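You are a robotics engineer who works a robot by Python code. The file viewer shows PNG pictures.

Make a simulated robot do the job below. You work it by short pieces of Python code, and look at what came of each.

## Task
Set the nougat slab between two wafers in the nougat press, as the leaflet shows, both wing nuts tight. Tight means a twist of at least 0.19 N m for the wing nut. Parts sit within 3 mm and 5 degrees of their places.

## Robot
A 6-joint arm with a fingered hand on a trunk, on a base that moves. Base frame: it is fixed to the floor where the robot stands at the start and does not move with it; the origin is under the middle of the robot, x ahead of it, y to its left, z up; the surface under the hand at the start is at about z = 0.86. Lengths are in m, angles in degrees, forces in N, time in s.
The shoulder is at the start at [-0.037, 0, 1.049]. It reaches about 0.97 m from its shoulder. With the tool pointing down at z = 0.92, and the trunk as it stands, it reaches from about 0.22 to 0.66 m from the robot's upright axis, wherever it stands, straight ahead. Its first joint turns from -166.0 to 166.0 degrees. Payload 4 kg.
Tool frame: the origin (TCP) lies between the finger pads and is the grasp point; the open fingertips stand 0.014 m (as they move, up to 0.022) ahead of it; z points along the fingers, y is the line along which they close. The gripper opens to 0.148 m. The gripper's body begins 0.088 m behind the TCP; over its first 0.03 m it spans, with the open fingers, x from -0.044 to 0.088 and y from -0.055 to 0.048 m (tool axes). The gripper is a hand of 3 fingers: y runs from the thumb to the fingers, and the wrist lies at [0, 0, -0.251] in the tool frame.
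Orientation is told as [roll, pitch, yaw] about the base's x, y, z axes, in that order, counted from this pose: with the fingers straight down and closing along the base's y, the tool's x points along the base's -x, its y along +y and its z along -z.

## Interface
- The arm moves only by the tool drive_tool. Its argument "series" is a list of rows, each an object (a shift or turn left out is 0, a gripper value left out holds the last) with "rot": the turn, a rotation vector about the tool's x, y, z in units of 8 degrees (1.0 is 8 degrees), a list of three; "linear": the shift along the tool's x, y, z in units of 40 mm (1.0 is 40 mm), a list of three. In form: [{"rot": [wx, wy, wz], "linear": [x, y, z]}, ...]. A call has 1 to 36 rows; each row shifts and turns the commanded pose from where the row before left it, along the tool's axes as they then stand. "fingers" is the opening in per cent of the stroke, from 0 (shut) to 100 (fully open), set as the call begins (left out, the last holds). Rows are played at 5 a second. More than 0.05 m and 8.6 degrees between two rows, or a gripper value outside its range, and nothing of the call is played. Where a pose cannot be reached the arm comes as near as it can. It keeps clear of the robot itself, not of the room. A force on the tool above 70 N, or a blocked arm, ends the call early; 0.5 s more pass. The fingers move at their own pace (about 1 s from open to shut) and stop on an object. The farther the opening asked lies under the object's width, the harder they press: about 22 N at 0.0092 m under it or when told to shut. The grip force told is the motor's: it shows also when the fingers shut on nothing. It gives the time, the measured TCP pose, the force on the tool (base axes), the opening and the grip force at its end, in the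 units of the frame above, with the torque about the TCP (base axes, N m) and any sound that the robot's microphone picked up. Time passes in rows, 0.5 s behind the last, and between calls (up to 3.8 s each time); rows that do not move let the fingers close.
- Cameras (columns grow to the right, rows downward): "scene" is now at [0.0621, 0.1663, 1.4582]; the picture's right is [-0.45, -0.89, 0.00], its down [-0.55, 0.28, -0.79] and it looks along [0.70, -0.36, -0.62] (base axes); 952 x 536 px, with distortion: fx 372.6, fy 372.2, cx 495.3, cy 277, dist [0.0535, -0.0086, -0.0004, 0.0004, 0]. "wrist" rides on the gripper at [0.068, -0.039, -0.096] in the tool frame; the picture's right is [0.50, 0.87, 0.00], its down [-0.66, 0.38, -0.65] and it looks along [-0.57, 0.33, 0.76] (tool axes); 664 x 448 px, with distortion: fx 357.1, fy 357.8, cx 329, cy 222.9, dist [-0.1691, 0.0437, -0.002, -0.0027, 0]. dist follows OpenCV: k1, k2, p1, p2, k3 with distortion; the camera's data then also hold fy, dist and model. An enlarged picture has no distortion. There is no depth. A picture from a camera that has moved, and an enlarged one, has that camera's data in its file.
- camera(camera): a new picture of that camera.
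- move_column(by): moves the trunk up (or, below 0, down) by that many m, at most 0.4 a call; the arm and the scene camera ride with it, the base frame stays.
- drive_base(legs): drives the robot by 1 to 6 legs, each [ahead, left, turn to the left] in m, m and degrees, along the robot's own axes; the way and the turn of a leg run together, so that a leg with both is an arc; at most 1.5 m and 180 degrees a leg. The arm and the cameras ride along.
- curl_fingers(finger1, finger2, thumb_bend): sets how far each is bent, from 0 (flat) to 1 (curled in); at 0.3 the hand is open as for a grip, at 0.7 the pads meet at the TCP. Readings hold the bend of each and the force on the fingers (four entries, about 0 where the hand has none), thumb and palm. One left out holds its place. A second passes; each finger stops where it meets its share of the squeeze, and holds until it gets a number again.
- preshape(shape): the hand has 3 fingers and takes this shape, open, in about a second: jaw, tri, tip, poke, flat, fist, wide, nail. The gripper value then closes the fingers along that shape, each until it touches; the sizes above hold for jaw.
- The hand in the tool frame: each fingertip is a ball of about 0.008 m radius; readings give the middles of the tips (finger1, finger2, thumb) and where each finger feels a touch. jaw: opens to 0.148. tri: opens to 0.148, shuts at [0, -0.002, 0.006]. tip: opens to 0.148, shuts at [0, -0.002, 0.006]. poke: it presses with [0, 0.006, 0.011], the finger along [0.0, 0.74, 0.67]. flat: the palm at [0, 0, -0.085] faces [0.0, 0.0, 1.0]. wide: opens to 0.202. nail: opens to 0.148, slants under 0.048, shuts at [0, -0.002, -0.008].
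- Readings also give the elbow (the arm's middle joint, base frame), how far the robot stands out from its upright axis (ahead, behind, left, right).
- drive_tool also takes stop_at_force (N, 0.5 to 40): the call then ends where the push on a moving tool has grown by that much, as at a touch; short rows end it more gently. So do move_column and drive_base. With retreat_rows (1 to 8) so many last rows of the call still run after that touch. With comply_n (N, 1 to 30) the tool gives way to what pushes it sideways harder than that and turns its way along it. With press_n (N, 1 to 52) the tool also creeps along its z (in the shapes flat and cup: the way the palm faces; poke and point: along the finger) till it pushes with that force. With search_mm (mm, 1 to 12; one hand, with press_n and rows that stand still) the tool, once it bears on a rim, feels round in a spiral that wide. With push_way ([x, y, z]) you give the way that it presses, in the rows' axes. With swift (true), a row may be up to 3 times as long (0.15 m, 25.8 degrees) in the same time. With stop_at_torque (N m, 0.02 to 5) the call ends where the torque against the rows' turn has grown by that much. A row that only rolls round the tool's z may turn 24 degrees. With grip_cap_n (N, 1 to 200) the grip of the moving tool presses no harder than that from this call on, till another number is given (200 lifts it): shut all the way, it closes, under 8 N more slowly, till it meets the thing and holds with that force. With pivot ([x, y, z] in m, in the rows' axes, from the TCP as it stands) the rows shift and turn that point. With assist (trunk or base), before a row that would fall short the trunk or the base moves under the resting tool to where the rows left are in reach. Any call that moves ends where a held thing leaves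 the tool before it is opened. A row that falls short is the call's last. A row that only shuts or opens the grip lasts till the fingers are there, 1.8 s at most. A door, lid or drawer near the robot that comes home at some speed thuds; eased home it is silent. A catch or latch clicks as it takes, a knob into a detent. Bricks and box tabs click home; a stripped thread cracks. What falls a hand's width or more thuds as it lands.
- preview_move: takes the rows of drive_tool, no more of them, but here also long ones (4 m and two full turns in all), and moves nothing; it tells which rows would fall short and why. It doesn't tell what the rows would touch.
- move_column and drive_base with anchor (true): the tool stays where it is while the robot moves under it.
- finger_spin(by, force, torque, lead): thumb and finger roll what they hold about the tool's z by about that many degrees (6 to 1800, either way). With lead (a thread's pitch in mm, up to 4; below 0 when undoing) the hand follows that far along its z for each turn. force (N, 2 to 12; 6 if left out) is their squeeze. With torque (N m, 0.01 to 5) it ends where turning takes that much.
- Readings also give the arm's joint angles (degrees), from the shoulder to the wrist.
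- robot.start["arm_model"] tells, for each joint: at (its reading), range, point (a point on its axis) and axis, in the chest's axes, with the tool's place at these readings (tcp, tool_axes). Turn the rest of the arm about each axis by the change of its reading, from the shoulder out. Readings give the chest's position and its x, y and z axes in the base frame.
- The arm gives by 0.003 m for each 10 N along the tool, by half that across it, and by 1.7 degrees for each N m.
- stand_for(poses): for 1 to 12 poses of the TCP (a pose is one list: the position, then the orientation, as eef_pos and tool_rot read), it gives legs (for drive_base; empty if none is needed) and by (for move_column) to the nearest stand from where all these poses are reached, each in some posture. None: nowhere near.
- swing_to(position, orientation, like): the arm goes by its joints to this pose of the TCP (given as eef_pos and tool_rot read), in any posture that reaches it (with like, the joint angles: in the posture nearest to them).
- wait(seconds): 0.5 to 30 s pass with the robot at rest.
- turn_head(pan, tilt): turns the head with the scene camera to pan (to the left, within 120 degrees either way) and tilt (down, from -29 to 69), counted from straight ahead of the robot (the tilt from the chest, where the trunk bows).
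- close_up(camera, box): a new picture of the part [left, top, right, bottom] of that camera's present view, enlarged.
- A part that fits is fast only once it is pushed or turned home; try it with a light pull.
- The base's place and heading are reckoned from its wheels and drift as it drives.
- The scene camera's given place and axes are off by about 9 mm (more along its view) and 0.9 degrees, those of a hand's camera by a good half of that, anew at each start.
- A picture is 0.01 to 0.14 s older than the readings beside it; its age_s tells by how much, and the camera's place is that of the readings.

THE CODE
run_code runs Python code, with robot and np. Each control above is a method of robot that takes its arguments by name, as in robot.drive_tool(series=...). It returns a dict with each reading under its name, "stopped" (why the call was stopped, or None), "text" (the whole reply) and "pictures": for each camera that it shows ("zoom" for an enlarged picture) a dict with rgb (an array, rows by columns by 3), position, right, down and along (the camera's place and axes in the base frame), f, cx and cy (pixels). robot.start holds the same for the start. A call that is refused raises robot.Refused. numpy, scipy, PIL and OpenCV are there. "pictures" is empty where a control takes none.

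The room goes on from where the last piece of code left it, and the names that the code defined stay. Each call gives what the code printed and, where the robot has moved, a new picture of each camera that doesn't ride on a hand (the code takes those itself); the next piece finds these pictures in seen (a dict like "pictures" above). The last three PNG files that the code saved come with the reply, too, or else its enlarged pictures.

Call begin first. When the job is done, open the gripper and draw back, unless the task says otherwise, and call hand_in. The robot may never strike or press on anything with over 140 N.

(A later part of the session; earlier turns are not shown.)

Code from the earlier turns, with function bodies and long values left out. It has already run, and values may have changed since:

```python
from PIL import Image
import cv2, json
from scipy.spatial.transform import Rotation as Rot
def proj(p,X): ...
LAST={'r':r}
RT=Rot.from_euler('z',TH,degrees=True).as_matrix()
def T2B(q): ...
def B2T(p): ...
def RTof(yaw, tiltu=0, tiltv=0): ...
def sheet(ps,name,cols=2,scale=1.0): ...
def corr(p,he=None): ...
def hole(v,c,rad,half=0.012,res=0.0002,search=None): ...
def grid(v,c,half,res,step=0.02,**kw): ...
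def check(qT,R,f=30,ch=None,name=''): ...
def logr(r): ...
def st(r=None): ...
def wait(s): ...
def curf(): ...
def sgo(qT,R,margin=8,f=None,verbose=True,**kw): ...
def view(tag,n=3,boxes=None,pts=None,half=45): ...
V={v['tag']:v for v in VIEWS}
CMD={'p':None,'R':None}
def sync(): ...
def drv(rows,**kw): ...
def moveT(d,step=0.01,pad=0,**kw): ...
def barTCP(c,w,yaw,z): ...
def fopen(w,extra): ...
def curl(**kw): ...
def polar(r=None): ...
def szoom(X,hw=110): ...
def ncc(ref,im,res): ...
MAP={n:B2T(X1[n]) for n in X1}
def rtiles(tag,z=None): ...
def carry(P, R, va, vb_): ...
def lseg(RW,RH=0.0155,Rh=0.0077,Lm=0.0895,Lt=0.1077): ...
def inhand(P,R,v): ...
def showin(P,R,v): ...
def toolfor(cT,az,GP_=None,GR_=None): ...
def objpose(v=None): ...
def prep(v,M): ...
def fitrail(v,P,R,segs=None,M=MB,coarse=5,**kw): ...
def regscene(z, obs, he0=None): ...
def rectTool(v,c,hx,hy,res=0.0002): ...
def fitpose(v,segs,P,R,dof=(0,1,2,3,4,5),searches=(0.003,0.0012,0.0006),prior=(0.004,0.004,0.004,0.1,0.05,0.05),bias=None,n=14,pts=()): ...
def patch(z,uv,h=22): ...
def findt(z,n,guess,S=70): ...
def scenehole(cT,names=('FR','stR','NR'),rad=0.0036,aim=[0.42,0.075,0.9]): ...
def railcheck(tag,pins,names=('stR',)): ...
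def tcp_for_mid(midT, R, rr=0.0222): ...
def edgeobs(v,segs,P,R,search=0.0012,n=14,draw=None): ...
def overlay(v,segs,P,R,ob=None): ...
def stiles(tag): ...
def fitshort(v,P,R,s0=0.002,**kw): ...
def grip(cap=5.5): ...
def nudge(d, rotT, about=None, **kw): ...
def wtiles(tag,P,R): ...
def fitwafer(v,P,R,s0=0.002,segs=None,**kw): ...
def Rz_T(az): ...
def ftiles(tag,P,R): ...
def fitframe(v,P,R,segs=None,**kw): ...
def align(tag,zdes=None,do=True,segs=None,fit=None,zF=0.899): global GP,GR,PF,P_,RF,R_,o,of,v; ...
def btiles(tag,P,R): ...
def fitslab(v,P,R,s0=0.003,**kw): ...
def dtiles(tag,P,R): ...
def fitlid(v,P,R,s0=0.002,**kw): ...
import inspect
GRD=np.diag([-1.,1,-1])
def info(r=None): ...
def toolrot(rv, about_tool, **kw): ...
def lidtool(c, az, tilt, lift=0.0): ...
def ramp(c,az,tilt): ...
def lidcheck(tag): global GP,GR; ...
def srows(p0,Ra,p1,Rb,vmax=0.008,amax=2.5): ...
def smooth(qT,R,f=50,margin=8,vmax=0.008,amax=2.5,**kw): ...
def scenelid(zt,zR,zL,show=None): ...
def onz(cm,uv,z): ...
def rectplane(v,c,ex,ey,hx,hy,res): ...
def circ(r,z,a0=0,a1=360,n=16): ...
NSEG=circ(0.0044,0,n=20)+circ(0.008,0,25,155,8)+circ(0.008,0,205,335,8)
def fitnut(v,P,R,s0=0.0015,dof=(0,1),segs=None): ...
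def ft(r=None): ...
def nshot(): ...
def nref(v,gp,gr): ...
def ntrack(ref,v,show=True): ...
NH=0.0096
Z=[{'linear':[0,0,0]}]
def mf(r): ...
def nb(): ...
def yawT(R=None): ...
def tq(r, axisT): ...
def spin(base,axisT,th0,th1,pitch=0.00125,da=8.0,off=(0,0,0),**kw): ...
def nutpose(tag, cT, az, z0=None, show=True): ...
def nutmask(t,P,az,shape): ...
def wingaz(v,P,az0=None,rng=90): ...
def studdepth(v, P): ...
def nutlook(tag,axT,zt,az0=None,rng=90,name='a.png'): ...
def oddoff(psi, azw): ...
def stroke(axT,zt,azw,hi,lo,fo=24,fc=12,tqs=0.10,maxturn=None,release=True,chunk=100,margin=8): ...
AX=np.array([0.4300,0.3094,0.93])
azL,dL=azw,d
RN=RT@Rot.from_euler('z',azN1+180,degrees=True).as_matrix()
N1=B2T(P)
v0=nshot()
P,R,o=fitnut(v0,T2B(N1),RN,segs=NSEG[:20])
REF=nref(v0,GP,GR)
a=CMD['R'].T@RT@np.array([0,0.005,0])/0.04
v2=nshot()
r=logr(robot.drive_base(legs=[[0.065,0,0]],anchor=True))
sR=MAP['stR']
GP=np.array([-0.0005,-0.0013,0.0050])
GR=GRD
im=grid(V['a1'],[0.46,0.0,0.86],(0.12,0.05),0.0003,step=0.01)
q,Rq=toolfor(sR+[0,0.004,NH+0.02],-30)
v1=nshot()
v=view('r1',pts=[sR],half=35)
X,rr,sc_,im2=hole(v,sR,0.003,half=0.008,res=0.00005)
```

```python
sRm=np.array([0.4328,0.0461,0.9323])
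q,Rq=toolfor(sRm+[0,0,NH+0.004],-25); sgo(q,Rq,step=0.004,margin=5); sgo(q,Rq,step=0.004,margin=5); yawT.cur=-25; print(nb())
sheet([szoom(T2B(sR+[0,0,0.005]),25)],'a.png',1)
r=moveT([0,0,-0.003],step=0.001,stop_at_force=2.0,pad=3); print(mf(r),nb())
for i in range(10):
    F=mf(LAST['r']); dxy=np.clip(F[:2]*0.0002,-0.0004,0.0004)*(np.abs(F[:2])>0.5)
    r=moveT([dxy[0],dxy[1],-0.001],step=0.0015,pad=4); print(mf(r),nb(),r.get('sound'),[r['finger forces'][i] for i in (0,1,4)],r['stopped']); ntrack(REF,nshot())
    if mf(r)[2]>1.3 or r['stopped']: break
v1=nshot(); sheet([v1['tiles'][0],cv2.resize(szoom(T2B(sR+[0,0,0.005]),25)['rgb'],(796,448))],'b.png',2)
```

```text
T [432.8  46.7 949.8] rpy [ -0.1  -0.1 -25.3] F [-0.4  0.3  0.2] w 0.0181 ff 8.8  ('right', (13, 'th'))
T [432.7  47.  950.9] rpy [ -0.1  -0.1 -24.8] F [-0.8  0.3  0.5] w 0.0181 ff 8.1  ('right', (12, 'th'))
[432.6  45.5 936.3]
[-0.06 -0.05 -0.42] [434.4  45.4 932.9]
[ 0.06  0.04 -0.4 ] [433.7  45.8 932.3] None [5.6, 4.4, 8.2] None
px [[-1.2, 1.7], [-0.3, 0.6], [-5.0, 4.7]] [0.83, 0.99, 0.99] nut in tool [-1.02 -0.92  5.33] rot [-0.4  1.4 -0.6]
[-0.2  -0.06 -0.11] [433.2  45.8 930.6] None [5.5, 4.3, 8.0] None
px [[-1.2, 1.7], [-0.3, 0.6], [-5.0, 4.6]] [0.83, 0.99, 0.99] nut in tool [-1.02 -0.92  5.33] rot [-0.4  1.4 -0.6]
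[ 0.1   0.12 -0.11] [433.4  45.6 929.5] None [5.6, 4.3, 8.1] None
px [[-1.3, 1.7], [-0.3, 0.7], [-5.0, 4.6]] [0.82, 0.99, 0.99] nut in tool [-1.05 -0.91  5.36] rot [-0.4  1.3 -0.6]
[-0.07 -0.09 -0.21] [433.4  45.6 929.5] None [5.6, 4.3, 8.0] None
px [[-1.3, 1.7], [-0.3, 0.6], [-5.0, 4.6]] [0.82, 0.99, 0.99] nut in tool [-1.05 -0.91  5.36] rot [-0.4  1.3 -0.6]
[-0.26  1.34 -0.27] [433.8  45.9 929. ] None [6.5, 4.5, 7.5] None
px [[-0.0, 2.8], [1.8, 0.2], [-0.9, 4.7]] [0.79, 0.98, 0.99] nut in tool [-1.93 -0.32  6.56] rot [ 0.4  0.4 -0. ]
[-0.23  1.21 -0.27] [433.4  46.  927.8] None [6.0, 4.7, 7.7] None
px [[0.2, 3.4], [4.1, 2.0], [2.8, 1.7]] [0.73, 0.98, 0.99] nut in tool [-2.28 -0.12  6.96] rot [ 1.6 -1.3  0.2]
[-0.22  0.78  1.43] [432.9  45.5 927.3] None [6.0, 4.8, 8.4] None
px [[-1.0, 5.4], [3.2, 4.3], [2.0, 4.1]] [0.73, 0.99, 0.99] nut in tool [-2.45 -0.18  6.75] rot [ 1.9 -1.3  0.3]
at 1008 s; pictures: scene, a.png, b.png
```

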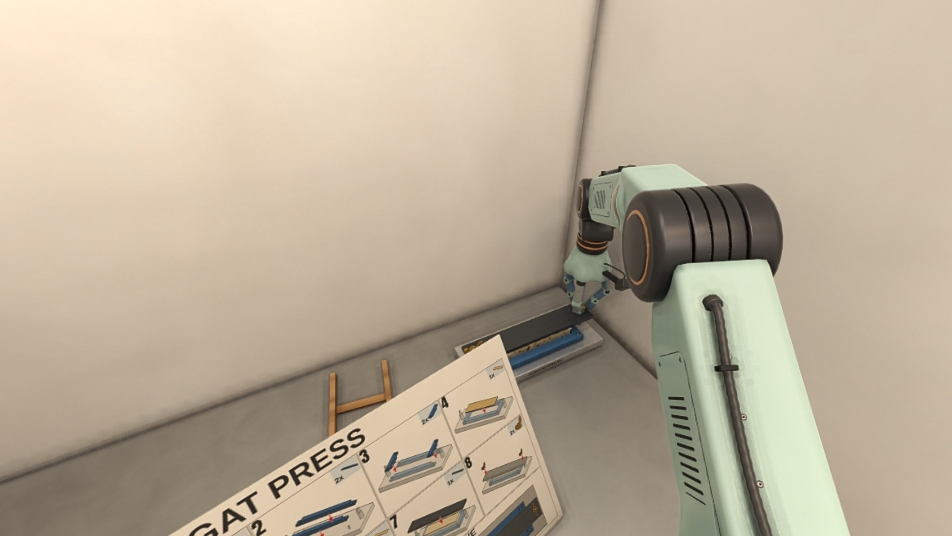

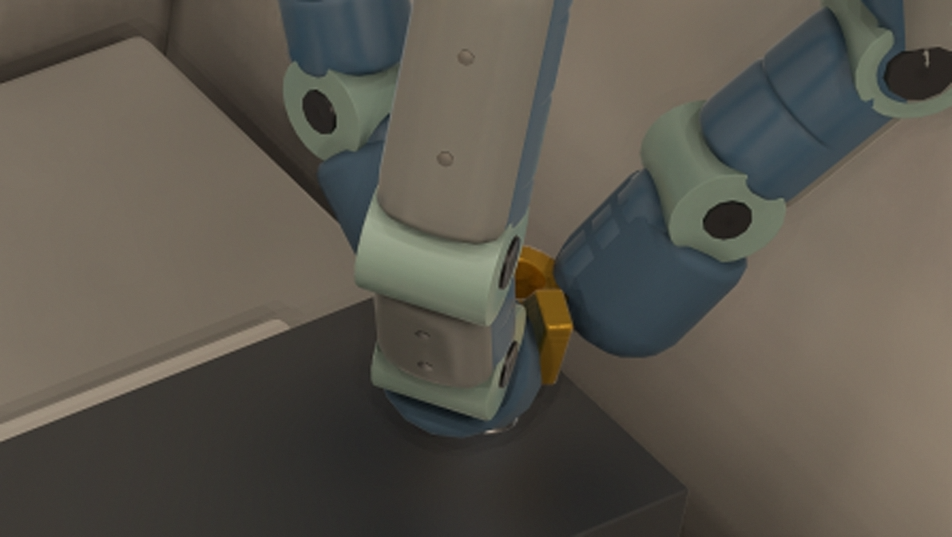

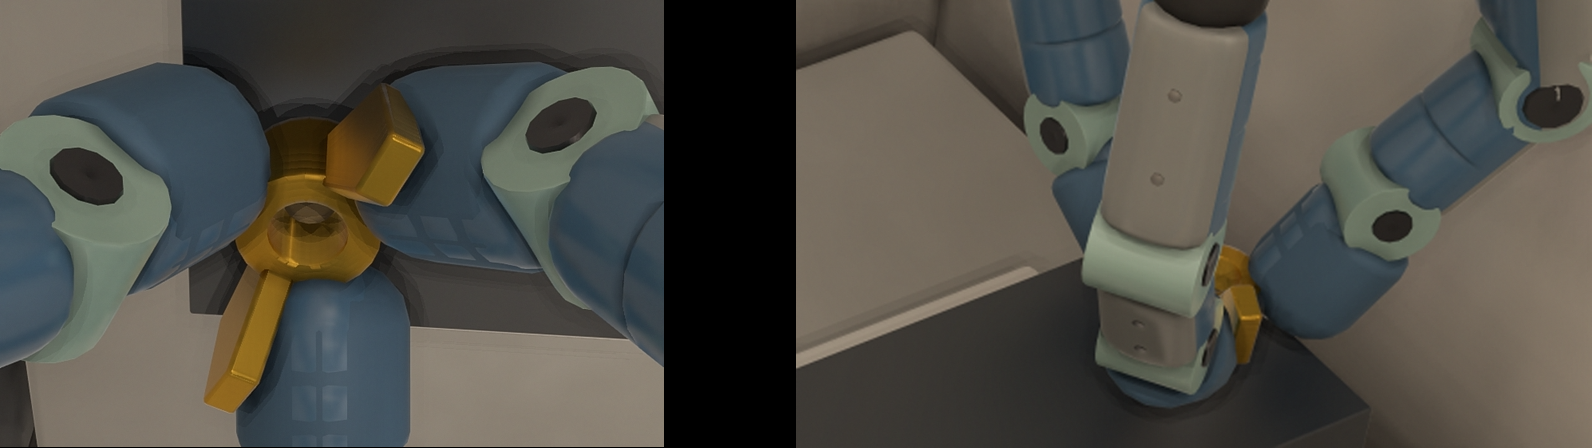

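```python
r=moveT([0,0.0002,-0.0004],step=0.001,pad=3); print(mf(r),nb())
AXR=np.array([0.4329,0.0461,0.93]); base=(CMD['p'].copy(),CMD['R'].copy()); th=0; off=np.zeros(3); psi=yawT(); print(psi)
for t1 in (40,80,115,150,190):
    F=mf(LAST['r']); off[:2]+=np.clip(F[:2]*0.0002,-0.0005,0.0005); off[2]+=np.clip((F[2]-2.5)*0.00015,-0.0004,0.0004)
    r=spin(base,AXR,th,t1,da=6,off=off,stop_at_torque=0.12,stop_at_force=7); th=t1; yawT.cur=psi-th
    print(th,info(),mf(r),nb(),'tz %.3f'%tq(r,AXR),r['torque'],r.get('sound'),np.round(off*1000,1)); ntrack(REF,nshot())
    if r['stopped']: break
v1=nshot(); sheet([v1['tiles'][0],cv2.resize(szoom(T2B(sR+[0,0,0.04]),50)['rgb'],(796,448))],'b.png',2)
```

```text
[0.07 0.43 1.83] [432.9  45.5 927.3]
-24.744183135611735
40 T [433.8  47.1 941.6] rpy [ -0.   -0.  -64.9] F [ 1.2 -0.6  3.3] w 0.0183 ff 8.4  ffs [5.6, 5.8, 8.3] tz [937.8 936.8 936.2] [ 0.32 -0.59  2.69] [432.8  46.  927. ] tz 0.009 [0.0, 0.01, 0.01] None [ 0.   0.1 -0.1]
px [[-2.1, 9.3], [6.3, 10.4], [-7.2, 5.5]] [0.76, 0.98, 0.99] nut in tool [-2.45 -0.28  5.97] rot [ 0.9 -1.  -2.2]
80 T [434.   46.7 940.9] rpy [  -0.    -0.3 -104.6] F [ 2.1 -2.   3.1] w 0.0177 ff 7.7  ffs [5.5, 7.0, 7.3] tz [937.  936.2 935.5] [ 1.93 -1.4   2.93] [432.6  46.5 926.3] tz 0.017 [-0.04, -0.01, 0.02] None [ 0.1 -0.  -0.1]
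px [[-2.7, 13.1], [6.2, 14.0], [-7.0, 10.1]] [0.78, 0.98, 0.99] nut in tool [-2.89 -0.13  5.88] rot [ 1.4 -1.1 -2.1]
115 T [434.3  46.  940.8] rpy [  -0.4   -0.1 -139.7] F [ 1.6 -1.   0.4] w 0.0192 ff 5.6  ffs [3.1, 4.8, 5.9] tz [936.2 936.  935.5] [ 0.08 -0.94  0.67] [433.   46.7 926.2] tz 0.019 [-0.03, 0.01, 0.02] None [ 0.5 -0.3 -0. ]
px [[-3.6, 11.9], [6.7, 11.8], [-7.0, 7.1]] [0.76, 0.99, 0.98] nut in tool [-3.56  0.07  6.97] rot [ 1.8 -2.  -1.9]
150 T [434.   44.7 941. ] rpy [  -0.2   -0.2 -174.7] F [-1.8 -2.1  0.6] w 0.0176 ff 7.8  ffs [4.0, 7.1, 7.1] tz [937.3 935.6 935.6] [-1.57 -1.6   0.92] [433.3  46.  926.4] tz 0.026 [0.0, 0.04, 0.03] None [ 0.5 -0.5 -0.3]
px [[-6.0, 15.4], [7.8, 16.1], [-15.8, 10.5]] [0.74, 0.98, 0.97] nut in tool [-3.85 -0.06  6.58] rot [ 1.4 -1.3 -3.8]
190 T [432.4  44.5 941.3] rpy [ -0.1  -0.  145.1] F [-0.8 -2.   0.4] w 0.0181 ff 8.0  ffs [4.5, 7.3, 6.9] tz [936.1 937.5 935.7] [ 0.28 -3.04  1.81] [432.7  45.9 926.7] tz 0.042 [-0.02, -0.02, 0.04] None [ 0.2 -0.8 -0.5]
px [[-2.2, 14.1], [12.1, 16.1], [-7.9, 9.6]] [0.74, 0.95, 0.98] nut in tool [-3.22  0.1   6.21] rot [ 2.7 -1.5 -3.4]
at 1020 s; pictures: scene, b.png
```

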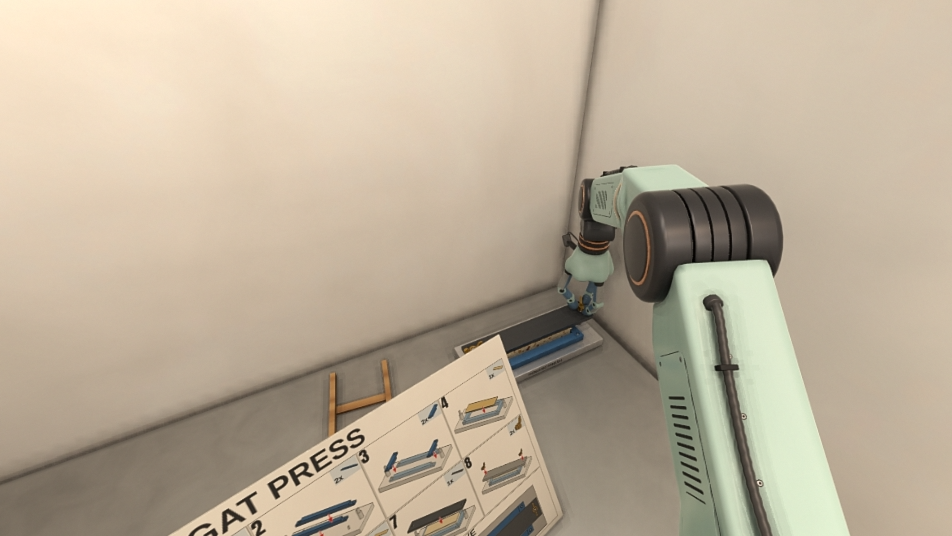

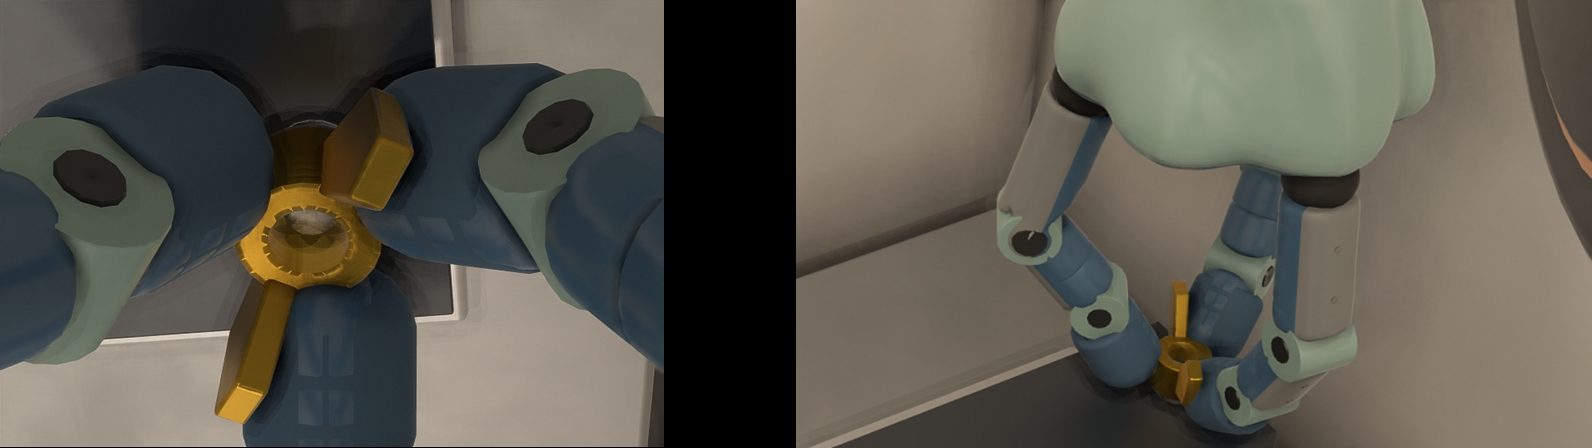

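```python
check(B2T(CMD['p']),CMD['R'],19)
r=moveT([0,-0.0005,0.0004],step=0.001,pad=1)
r=drv(Z*2,fingers=19); print(info(),r.get('sound'))
r=moveT([0,0,0.021],step=0.005,pad=1,stop_at_force=4); print(info())
r=moveT([0,0.012,0],step=0.006,pad=2)
c,azw,d=nutlook('r2',AXR,0.9362,-212,20)
```

```text
[0.432 0.044 0.94 ] q [28 38 69  5 65 95] err 0.0 {'back': (49, 'cam'), 'right': (5, 'f1'), 'leaf': (170, 'elbow')}
T [432.5  44.8 940.7] rpy [ -0.1  -0.1 145.3] F [ 1.  -0.8 -0.2] w 0.0270 ff 0.1  ffs [0.0, 0.0, 0.0] tz [934.6 934.2 934.9] None
T [433.4  44.7 961. ] rpy [ -0.1  -0.1 145.4] F [-1.1 -0.1 -0.2] w 0.0280 ff 0.1  ffs [0.1, 0.1, 0.0] tz [955.2 955.  955.1]
r2 hub top [432.79  46.21 937.78] rms 0.048 az -203.0 (0.91) stud depth 5.20 (14.9)
at 1025 s; pictures: scene, a.png
```

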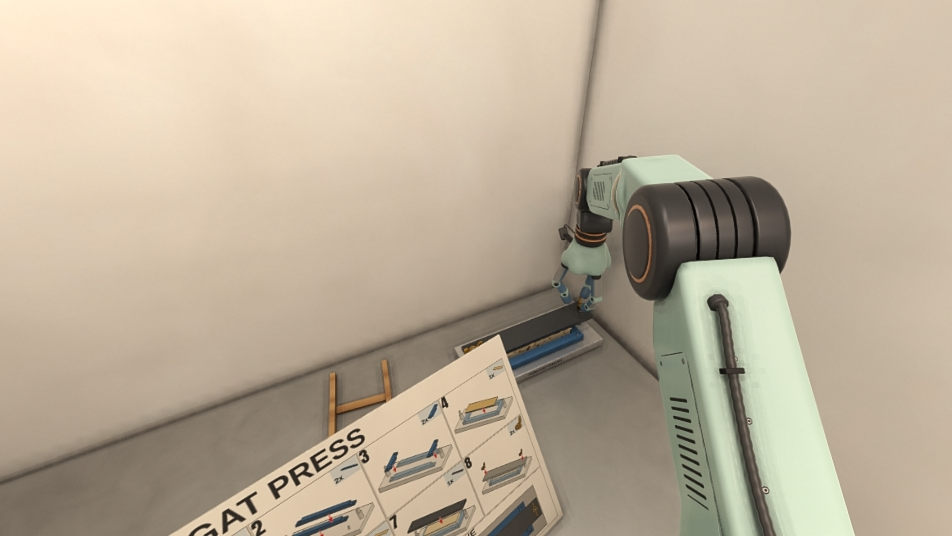

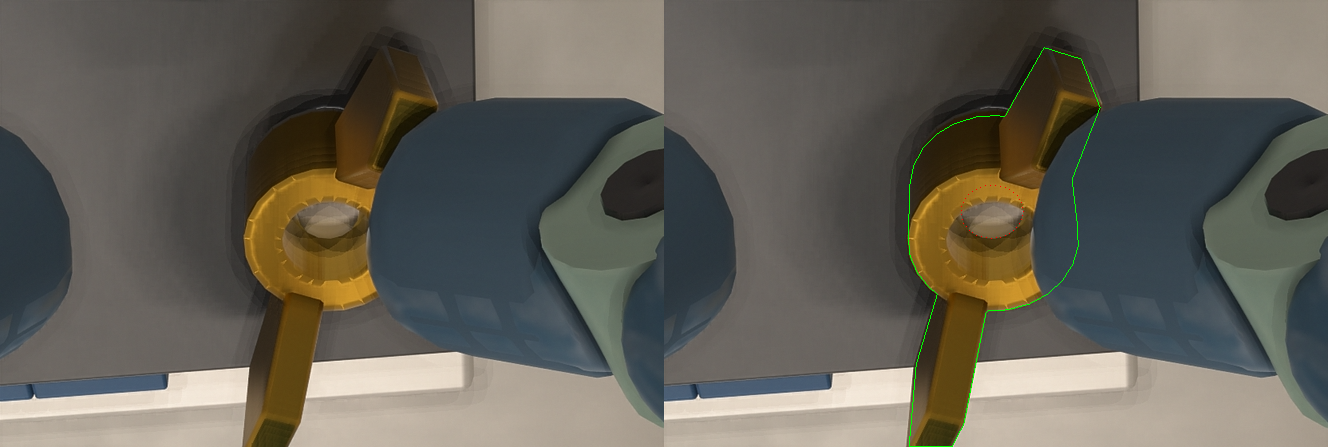

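```python
def strokeR(axT,zt,azw,hi=-25,lo=-208,fo=20,fc=12,tqs=0.10,chunk=95,side=0.012,zg=0.006,margin=3):
    psi=azw+60*np.floor((hi-azw)/60); tot=psi-lo
    q=np.r_[axT[:2],zt+zg]+oddoff(psi,azw); up=np.array([0,0,0.030-zg]); sd=np.array([0,side,0])
    y=yawT.cur; c=B2T(CMD['p'])
    sgo(np.r_[c[:2],(q+up)[2]],RTof(y),step=0.005,verbose=False,pad=0,margin=margin)
    sgo(q+up+sd,RTof(y),step=0.006,verbose=False,pad=0,margin=margin)
    while abs(y-psi)>1:
        y=y+np.clip(psi-y,-150,150); sgo(q+up+sd,RTof(y),f=fo,step=0.01,astep=8,verbose=False,pad=0,margin=margin)
    yawT.cur=psi
    sgo(q+up,RTof(psi),f=fo,step=0.004,verbose=False,margin=margin,stop_at_force=4)
    sgo(q+up*0.6,RTof(psi),step=0.005,verbose=False,margin=margin,stop_at_force=3)
    sgo(q,RTof(psi),step=0.003,stop_at_force=3,verbose=False,margin=margin)
    for f in (fc+5,fc+2.5,fc): r=drv(Z,fingers=f,grip_cap_n=8)
    print('grip at %.0f'%psi,info())
    base=(T2B(q),RTof(psi)); th=0; off=np.zeros(3); ax=np.r_[axT[:2],zt]; hit=False
    todo=list(np.linspace(0,tot,int(np.ceil(tot/chunk))+1)[1:]); tries=0
    while todo:
        t1=todo[0]; F=mf(LAST['r']); off+=np.clip((F-[0,0,0.5])*0.00015,-0.0004,0.0004)*(th>0)
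        r=spin(base,ax,th,t1,da=7,off=off,stop_at_torque=tqs,stop_at_force=9); ynow=yawT(st()[1]); th=t1+((psi-t1-ynow+180)%360-180 if r['stopped'] else 0); yawT.cur=psi-th
        print('%.0f'%th,mf(r),'tz %.3f'%tq(r,ax),[r['finger forces'][i] for i in (0,1,4)],r.get('sound'),(r['stopped'] or '')[:80])
        if r['stopped'] and 'left the tool' in r['stopped'] and tries<3:
            tries+=1
            if t1-th<3: todo.pop(0)
            continue
        if r['stopped']: hit=True; break
        todo.pop(0)
    return azw-th,hit,th
def letgo(fo=19,up=0.024):
    drv(Z*2,fingers=fo); moveT([0,0,up],step=0.005,pad=2)
yawT.cur=-214.7; AXR=np.array([0.4328,0.0461,0.93])
az1,hit,th=strokeR(AXR,0.9372,azw,hi=-22); letgo()
c,azw,d=nutlook('r3',AXR,0.9367,az1,20)
```

```text
grip at -23 T [433.2  48.2 942.9] rpy [ -0.1   0.1 -23.1] F [-0.5 -0.3  0. ] w 0.0172 ff 0.1  ffs [0.1, 0.0, 0.2] tz [937.2 936.6 937.3]
92 [ 0.5  -0.51  0.33] tz 0.010 [0.1, 0.7, 0.1] None 
185 [-1.04 -0.76 -0.1 ] tz 0.019 [0.0, 1.2, 0.0] None 
r3 hub top [432.53  45.74 936.54] rms 0.063 az -386.0 (0.92) stud depth 4.55 (12.8)
at 1048 s; pictures: scene, a.png
```

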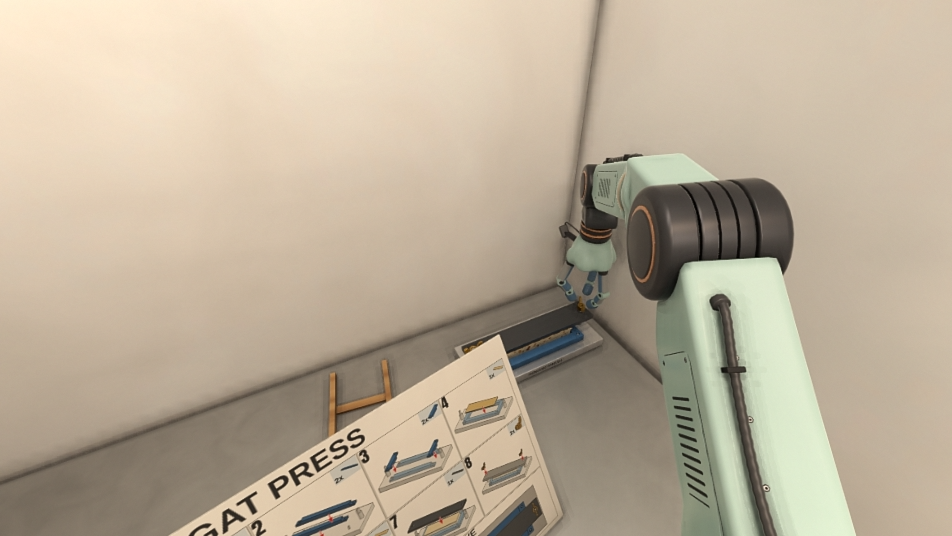

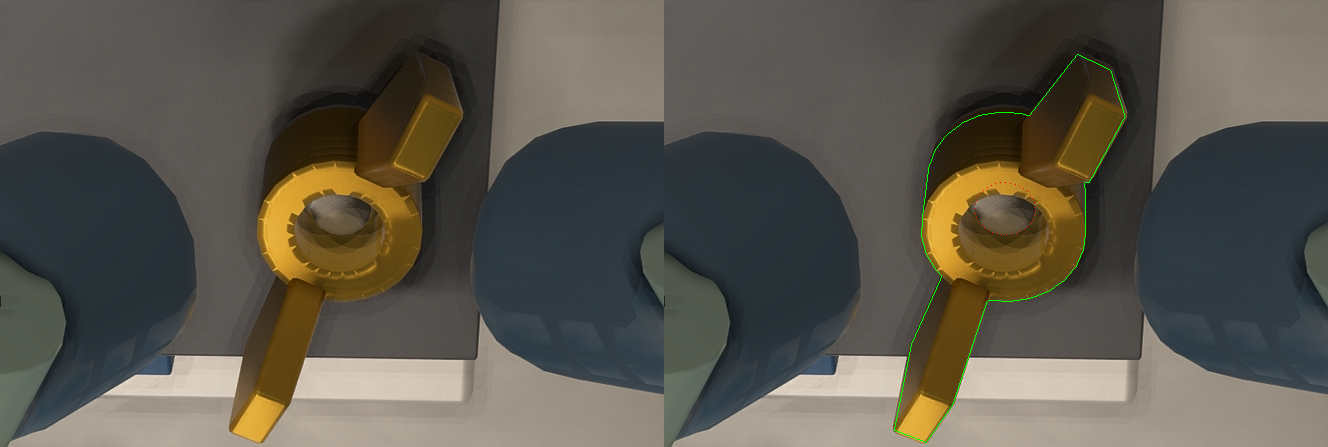

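```python
dR=d; azR=azw
for k in range(4):
    zt=0.9323+dR
    az1,hit,th=strokeR(AXR,max(zt,0.9343),azR,hi=-20,lo=-207); letgo()
    c,azR,d=nutlook('r4',AXR,zt-0.0006,az1,20); dR=dR-th/360*0.00125; print('   expected depth %.2f'%(dR*1000))
    if hit or abs(azR-az1)>10: break
```

```text
grip at -26 T [434.1  47.3 943.6] rpy [  0.1  -0.1 -25.9] F [-0.8 -0.6  0.9] w 0.0196 ff 7.0  ffs [3.6, 3.0, 4.6] tz [939.7 939.  938.8]
90 [0.51 0.3  0.91] tz 0.020 [0.1, 0.7, 0.3] None 
160 [ 0.17 -0.74  0.8 ] tz 0.020 [0.0, 0.7, 0.0] None stopped in row 12: the held thing left the tool; the commanded pose is now the m
181 [-0.59 -0.73  0.16] tz -0.001 [0.0, 0.8, 0.3] None 
r4 hub top [432.23  46.1  935.37] rms 0.051 az -565.2 (0.91) stud depth 3.90 (22.2)
   expected depth 3.92
grip at -25 T [433.7  46.7 943.5] rpy [ -0.1  -0.2 -25.2] F [0.6 1.6 0.3] w 0.0182 ff 3.3  ffs [1.9, 1.7, 2.4] tz [939.3 937.8 938.4]
91 [ 0.79 -0.25  0.34] tz 0.029 [0.0, 0.9, 0.2] None 
182 [-0.43 -1.67  0.12] tz 0.019 [0.2, 1.2, 0.0] None stopped in row 16: the held thing left the tool; the commanded pose is now the m
r4 hub top [431.81  45.89 934.26] rms 0.056 az -744.4 (0.91) stud depth 3.30 (27.0)
   expected depth 3.29
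grip at -24 T [433.2  46.6 941.3] rpy [ -0.1   0.  -24.4] F [-0.4  0.3 -0.3] w 0.0200 ff 5.3  ffs [2.1, 1.4, 2.8] tz [937.1 937.1 936.5]
91 [0.39 0.69 0.64] tz 0.011 [0.0, 0.9, 0.6] None 
183 [-0.21 -0.77 -0.15] tz 0.039 [0.1, 1.0, 0.4] None 
r4 hub top [432.24  45.71 933.95] rms 0.046 az -920.2 (0.90) stud depth 2.60 (37.2)
   expected depth 2.66
grip at -20 T [432.6  47.8 940.1] rpy [  0.    0.  -20.4] F [0.6 0.9 0.7] w 0.0197 ff 7.3  ffs [4.4, 4.3, 4.2] tz [935.6 936.7 936.1]
93 [ 0.66 -0.08  0.98] tz -0.010 [1.1, 1.5, 1.6] None 
124 [ 1.   -0.08 -0.1 ] tz -0.019 [0.1, 0.3, 0.0] None stopped in row 6: the held thing left the tool; the commanded pose is now the me
187 [-0.74 -0.96 -0.37] tz 0.009 [0.0, 1.1, 0.0] None 
r4 hub top [432.1   45.38 933.15] rms 0.070 az -1105.5 (0.91) stud depth 1.85 (56.6)
   expected depth 2.01
at 1141 s; pictures: scene, a.png
```

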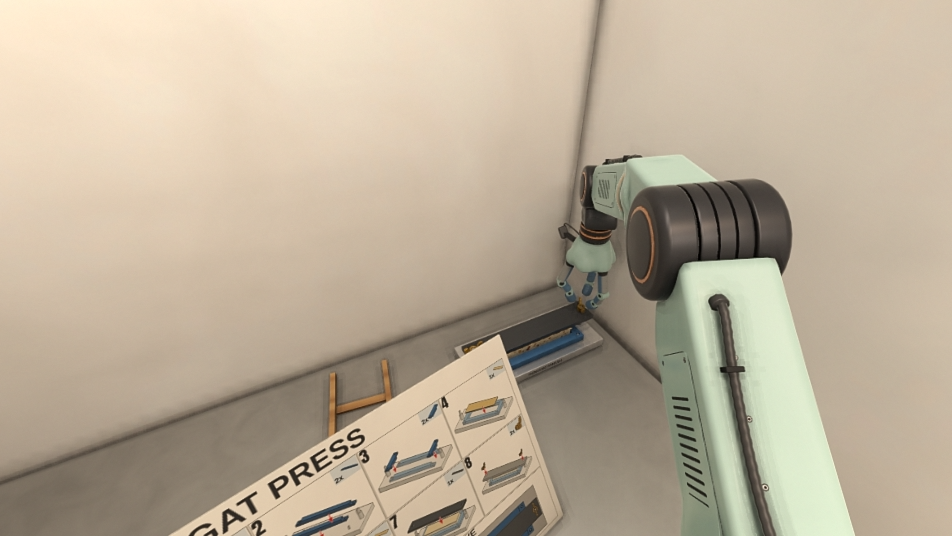

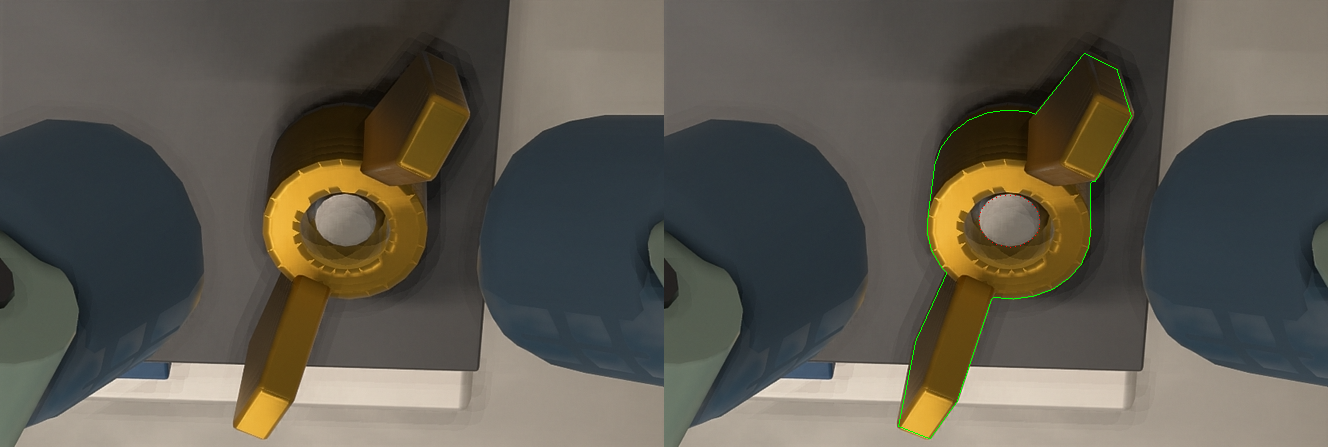

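```python
src=inspect.getsource(strokeR).replace("margin=3):","margin=3,da=7):").replace("da=7,off=off","da=da,off=off"); exec(src)
dR=d
for k in range(4):
    zt=0.9323+dR
    az1,hit,th=strokeR(AXR,max(zt,0.9340),azR,hi=-19,lo=-207,da=4,tqs=0.09); 
    if hit:
        rs=[wait(0.5) for _ in range(4)]; print('held torque',np.round([tq(x,AXR) for x in rs],3),info())
    letgo()
    c,azR,d=nutlook('r5',AXR,zt-0.0012,az1,20); dR=dR-th/360*0.00125; print('   expected depth %.2f'%(dR*1000), 'az expected',az1)
    if hit or abs(azR-az1)>10: break
```

```text
grip at -26 T [434.   47.3 940.1] rpy [ -0.1   0.1 -25.4] F [-0.9 -0.3  0.8] w 0.0193 ff 5.9  ffs [1.9, 1.3, 3.0] tz [936.2 936.3 935. ]
91 [0.73 0.48 0.01] tz 0.031 [0.1, 1.3, 0.5] None 
182 [ 0.6  -0.5  -0.25] tz 0.002 [0.0, 1.1, 0.7] None 
r5 hub top [430.81  46.42 931.58] rms 0.091 az -1276.2 (0.82) stud depth 1.65 (19.8)
   expected depth 1.22 az expected -1287.0
at 1167 s; pictures: scene, a.png
```

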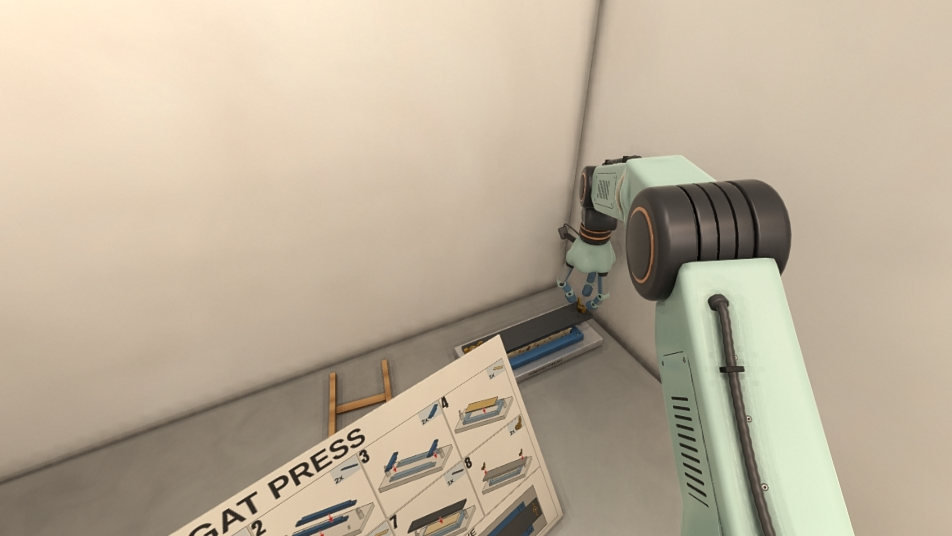

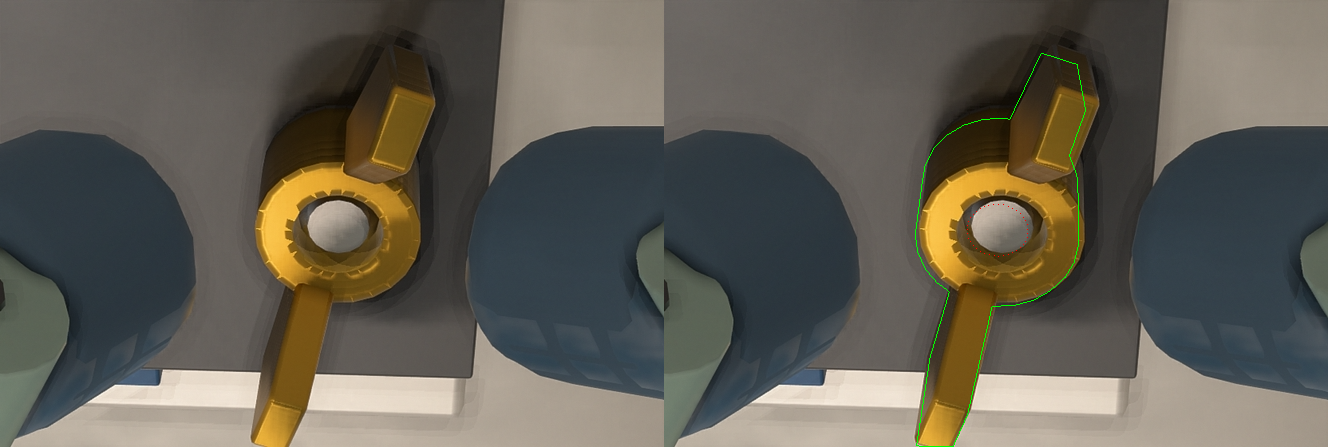

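```python
from scipy.optimize import minimize
def nutlook(tag,axT,zt,az0=None,rng=20,name='a.png'):
    c=np.r_[axT[:2],zt]; v=view(tag,pts=[c],half=50); t=corr(v['tiles'][0]); im=v['tiles'][0]['rgb'].astype(float); s=im.sum(2)+1
    brass=((im[...,0]-im[...,2])/s>0.2); fing=(im[...,2]>im[...,0]*1.05)|(im[...,1]>im[...,0]*1.02)
    from scipy.ndimage import binary_fill_holes
    brass=binary_fill_holes(brass)
    def sc(x):
        m=nutmask(t,T2B(c+np.r_[x[:2]*1e-3,0]),x[2],brass.shape)>0; return -((m&brass).sum()-(m&~brass&~fing).sum())/brass.sum()
    a,_=wingaz(v,T2B(c),az0,rng); x=np.array([0,0,a])
    for k in range(2): x=minimize(sc,x,method='Nelder-Mead',options=dict(initial_simplex=x+np.r_[np.zeros((1,3)),np.diag([0.8,0.8,3])/(k+1)],xatol=0.02,fatol=1e-4)).x
    P=T2B(c+np.r_[x[:2]*1e-3,0]); Rn=RT@Rot.from_euler('z',x[2],degrees=True).as_matrix(); prep(v,np.eye(3))
    P,_,o=fitpose(v,NSEG,P,Rn,dof=(0,1),searches=(0.0004,0.0003)); d,s2=studdepth(v,P)
    im=v['tiles'][0]['rgb'].copy(); cs,_=cv2.findContours(nutmask(t,P,x[2],im.shape[:2]),cv2.RETR_EXTERNAL,cv2.CHAIN_APPROX_NONE); cv2.drawContours(im,cs,-1,(0,255,0),1)
    A=np.linspace(0,2*np.pi,40)
    for xx,yy in proj(t,P+np.c_[np.cos(A),np.sin(A),0*A]*0.003-[0,0,d]): im[int(round(yy)),int(round(xx))]=(255,0,0)
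    sheet([v['tiles'][0],im],name,2); print(tag,'hub top',np.round(B2T(P)*1000,2),'az %.1f (%.2f)'%(x[2],-sc(x)),'stud depth %.2f (%.1f)'%(d*1000,s2)); return B2T(P),x[2],d
c,azR,d=nutlook('r5',AXR,0.9333,-1282,20)
for k in range(4):
    zt=0.9323+dR
    az1,hit,th=strokeR(AXR,max(zt,0.9340),azR,hi=-17,lo=-207,da=4,tqs=0.09); 
    if hit:
        rs=[wait(0.5) for _ in range(4)]; print('held torque',np.round([tq(x,AXR) for x in rs],3),info())
    letgo(); dR=dR-th/360*0.00125
    c,azR,d=nutlook('r5',AXR,0.9323+dR,az1,20); print('   expected depth %.2f'%(dR*1000), 'az expected',az1)
    if hit or abs(azR-az1)>14: break
```

```text
r5 hub top [432.48  45.93 933.3 ] az -1277.5 (0.89) stud depth 1.45 (87.0)
grip at -17 T [433.2  47.3 940.1] rpy [  0.    0.  -17.5] F [-0.1 -0.1 -0.2] w 0.0193 ff 6.8  ffs [2.4, 1.9, 3.5] tz [935.7 936.5 935.2]
95 [0.31 0.85 0.09] tz 0.002 [0.0, 1.1, 0.9] None 
190 [-0.59 -1.35  0.05] tz -0.002 [0.1, 1.5, 0.8] None 
r5 hub top [432.46  45.47 932.86] az -1451.6 (0.92) stud depth 0.90 (84.0)
   expected depth 0.56 az expected -1467.0
at 1194 s; pictures: scene, a.png
```

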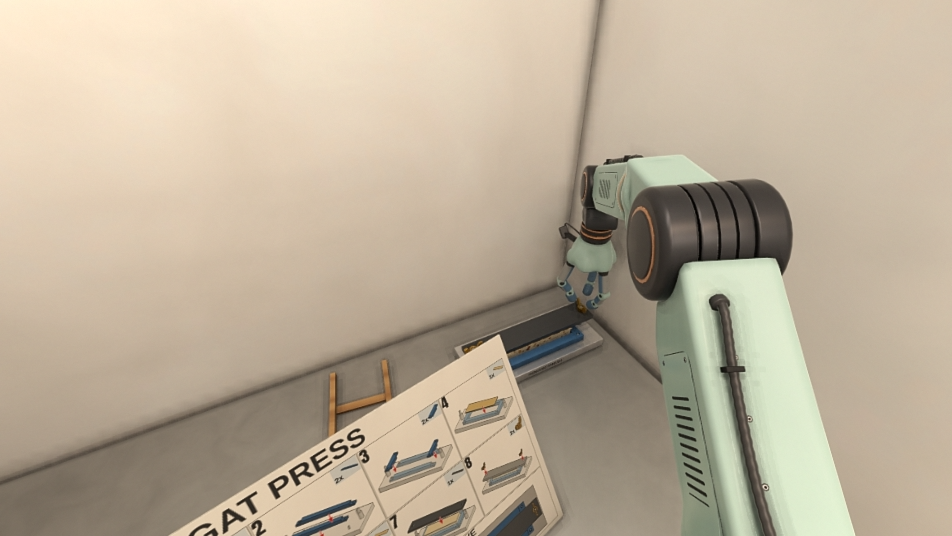

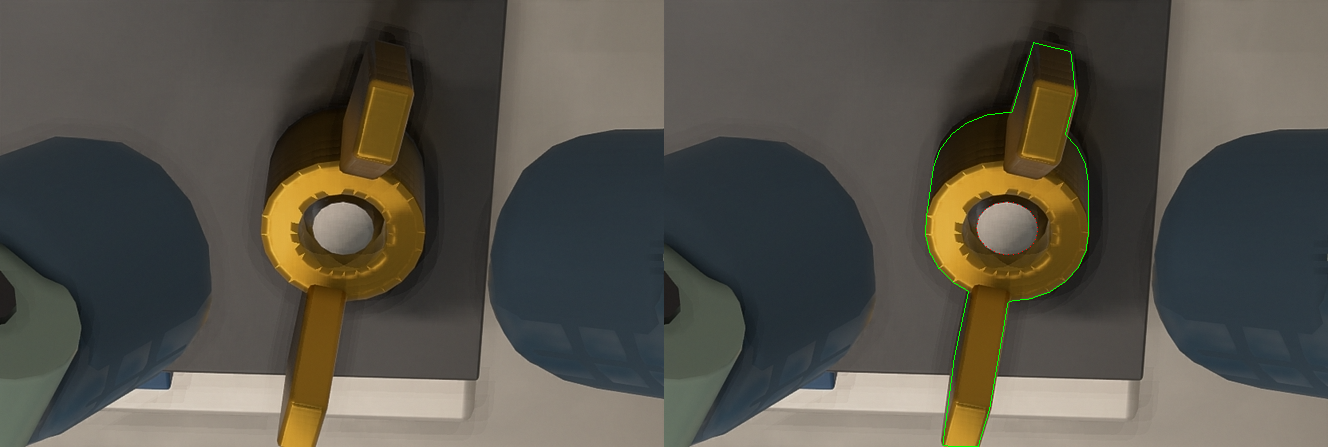

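```python
dR=d
for k in range(4):
    zt=0.9323+dR
    az1,hit,th=strokeR(AXR,max(zt,0.9330),azR,hi=-20,lo=-207,da=4,tqs=0.09,fc=12.5); 
    v1=nshot()
    if hit:
        rs=[wait(0.5) for _ in range(4)]; print('held torque',np.round([tq(x,AXR) for x in rs],3),info())
    print(ft())
    letgo(); dR=dR-th/360*0.00125
    c,azR,d=nutlook('r5',AXR,0.9323+dR,az1,20); print('   expected depth %.2f'%(dR*1000), 'az expected',az1)
    if hit or abs(azR-az1)>14: break
sheet([v1['tiles'][0]],'b.png',1)
```

```text
grip at -72 T [431.7  45.1 938.1] rpy [ -0.3   0.2 -71.7] F [ 0.6 -1.1  0.4] w 0.0229 ff 5.6  ffs [2.7, 2.4, 2.0] tz [934.1 934.7 934.3]
42 [-0.72 -0.07 -0.3 ] tz 0.069 [4.4, 1.3, 4.5] None stopped in row 12: the torque grew by the amount asked; the commanded pose is no
held torque [0.072 0.062 0.061 0.071] T [430.9  43.8 939.9] rpy [   0.1   -0.2 -114.1] F [-0.2 -0.3  0.8] w 0.0208 ff 5.8  ffs [4.4, 1.4, 4.4] tz [934.5 936.9 934.8]
tips [[14.0, 6.9, 5.3], [-11.3, 6.7, 3.0], [-0.4, -15.8, 5.0]] touch [[9.8, 4.0, 5.3], [-5.9, 3.9, 5.9], [6.6, -13.4, 4.6]]
r5 hub top [432.63  46.17 933.05] az -1484.6 (0.95) stud depth 0.85 (60.4)
   expected depth 0.75 az expected -1493.953572065507
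at 1214 s; pictures: scene, a.png, b.png
```

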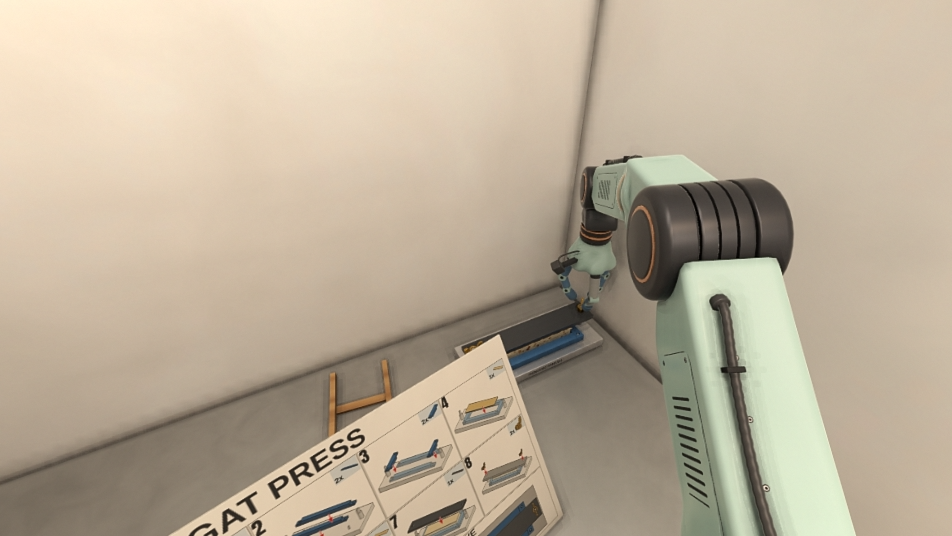

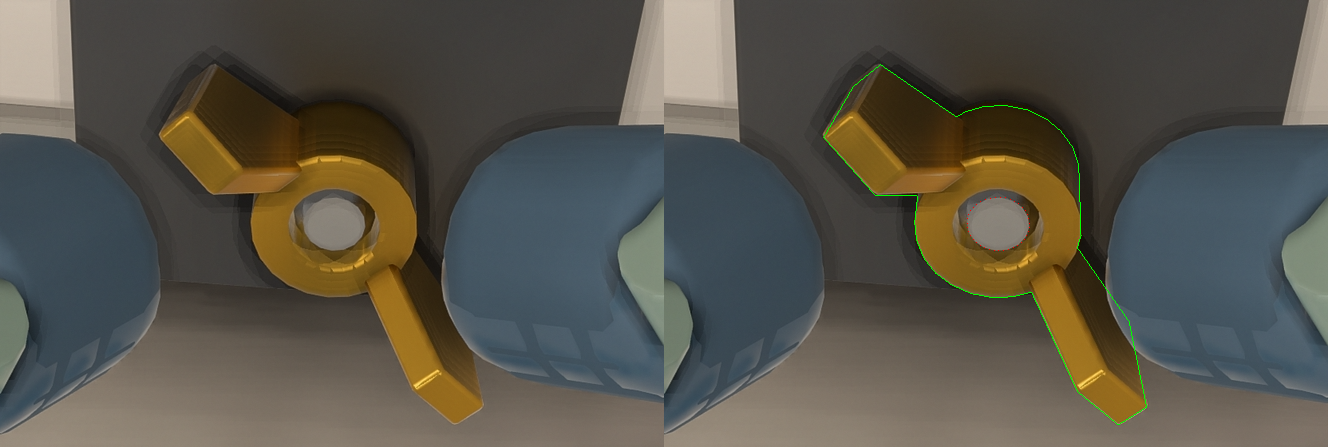

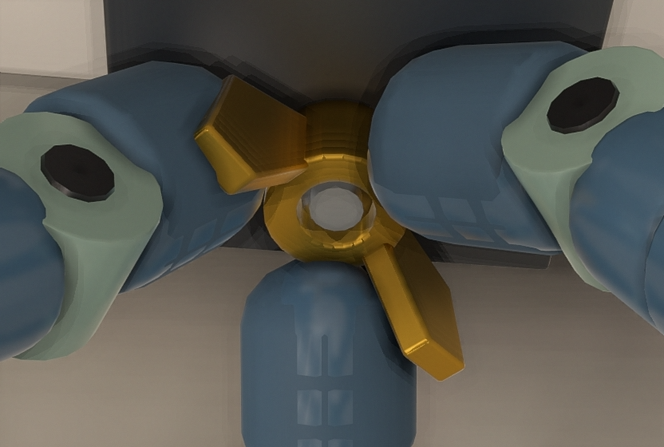

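```python
dRc=d
c0=B2T(CMD['p']); sgo(c0+[0,0.012,0.012],CMD['R'],step=0.006,margin=3)
sgo([0.43,0.20,0.985],RTof(-120),f=24,step=0.02,margin=3)
sgo([0.43,0.3098,0.966],RTof(-120),step=0.02); yawT.cur=-120; wait(0.5)
cL,azL,dL=nutlook('l1',AX,0.9331,azL,20); print(azL%180, azR%180)
def couple(axT,zt,alpha,psi_ref,back=12,a=0.0155,b=0.0093,zc=0.0024,side=None):
    # tool pose with two tips behind the two wings; returns candidates (yaw, TCP, opening)
    A=np.hypot(a,b); ph=np.degrees(np.arctan2(b,a)); r=2*A/np.sqrt(3); f=(r-0.008)/0.074*100; out=[]
    for s in (90,-90):
        t=alpha+ph+back+s; q=np.r_[axT[:2],zt+zc+0.006]+r/2*np.array([np.cos(np.radians(t)),np.sin(np.radians(t)),0])
        for nm,o in (('f2',30),('f1',150),('th',-90)):
            psi=(t-o-psi_ref+180)%360-180+psi_ref; out.append((psi,q,f,nm,t%360))
    return sorted(out,key=lambda x:abs(x[0]-psi_ref))
for x in couple(cL,0.9331,azL,-90): print(np.round(x[0],1),np.round(x[1],4),round(x[2],1),x[3],round(x[4]))
```

```text
T [431.4  56.4 975.4] rpy [  -0.1   -0.1 -114.2] F [0.6 0.3 0. ] w 0.0293 ff 0.0  ('right', (5, 'f2'))
T [432.2 201.3 985.5] rpy [   0.2   -0.2 -120. ] F [-0.1  0.5  0.6] w 0.0355 ff 0.1  ('right', (28, 'f2'))
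T [431.  312.4 965.8] rpy [  -0.1    0.1 -120.1] F [-0.6  0.2  0. ] w 0.0355 ff 0.0  ('back', (103, 'f1'))
l1 hub top [430.39 309.72 933.1 ] az -983.7 (0.90) stud depth 0.90 (84.1)
96.25905755822146 135.3800689182758
-100.8 [0.4372 0.3176 0.9415] 17.4 f1 49
-40.8 [0.4236 0.3018 0.9415] 17.4 th 229
-160.8 [0.4236 0.3018 0.9415] 17.4 f2 229
19.2 [0.4372 0.3176 0.9415] 17.4 f2 49
-220.8 [0.4372 0.3176 0.9415] 17.4 th 49
79.2 [0.4236 0.3018 0.9415] 17.4 f1 229
at 1219 s; pictures: scene, a.png
```

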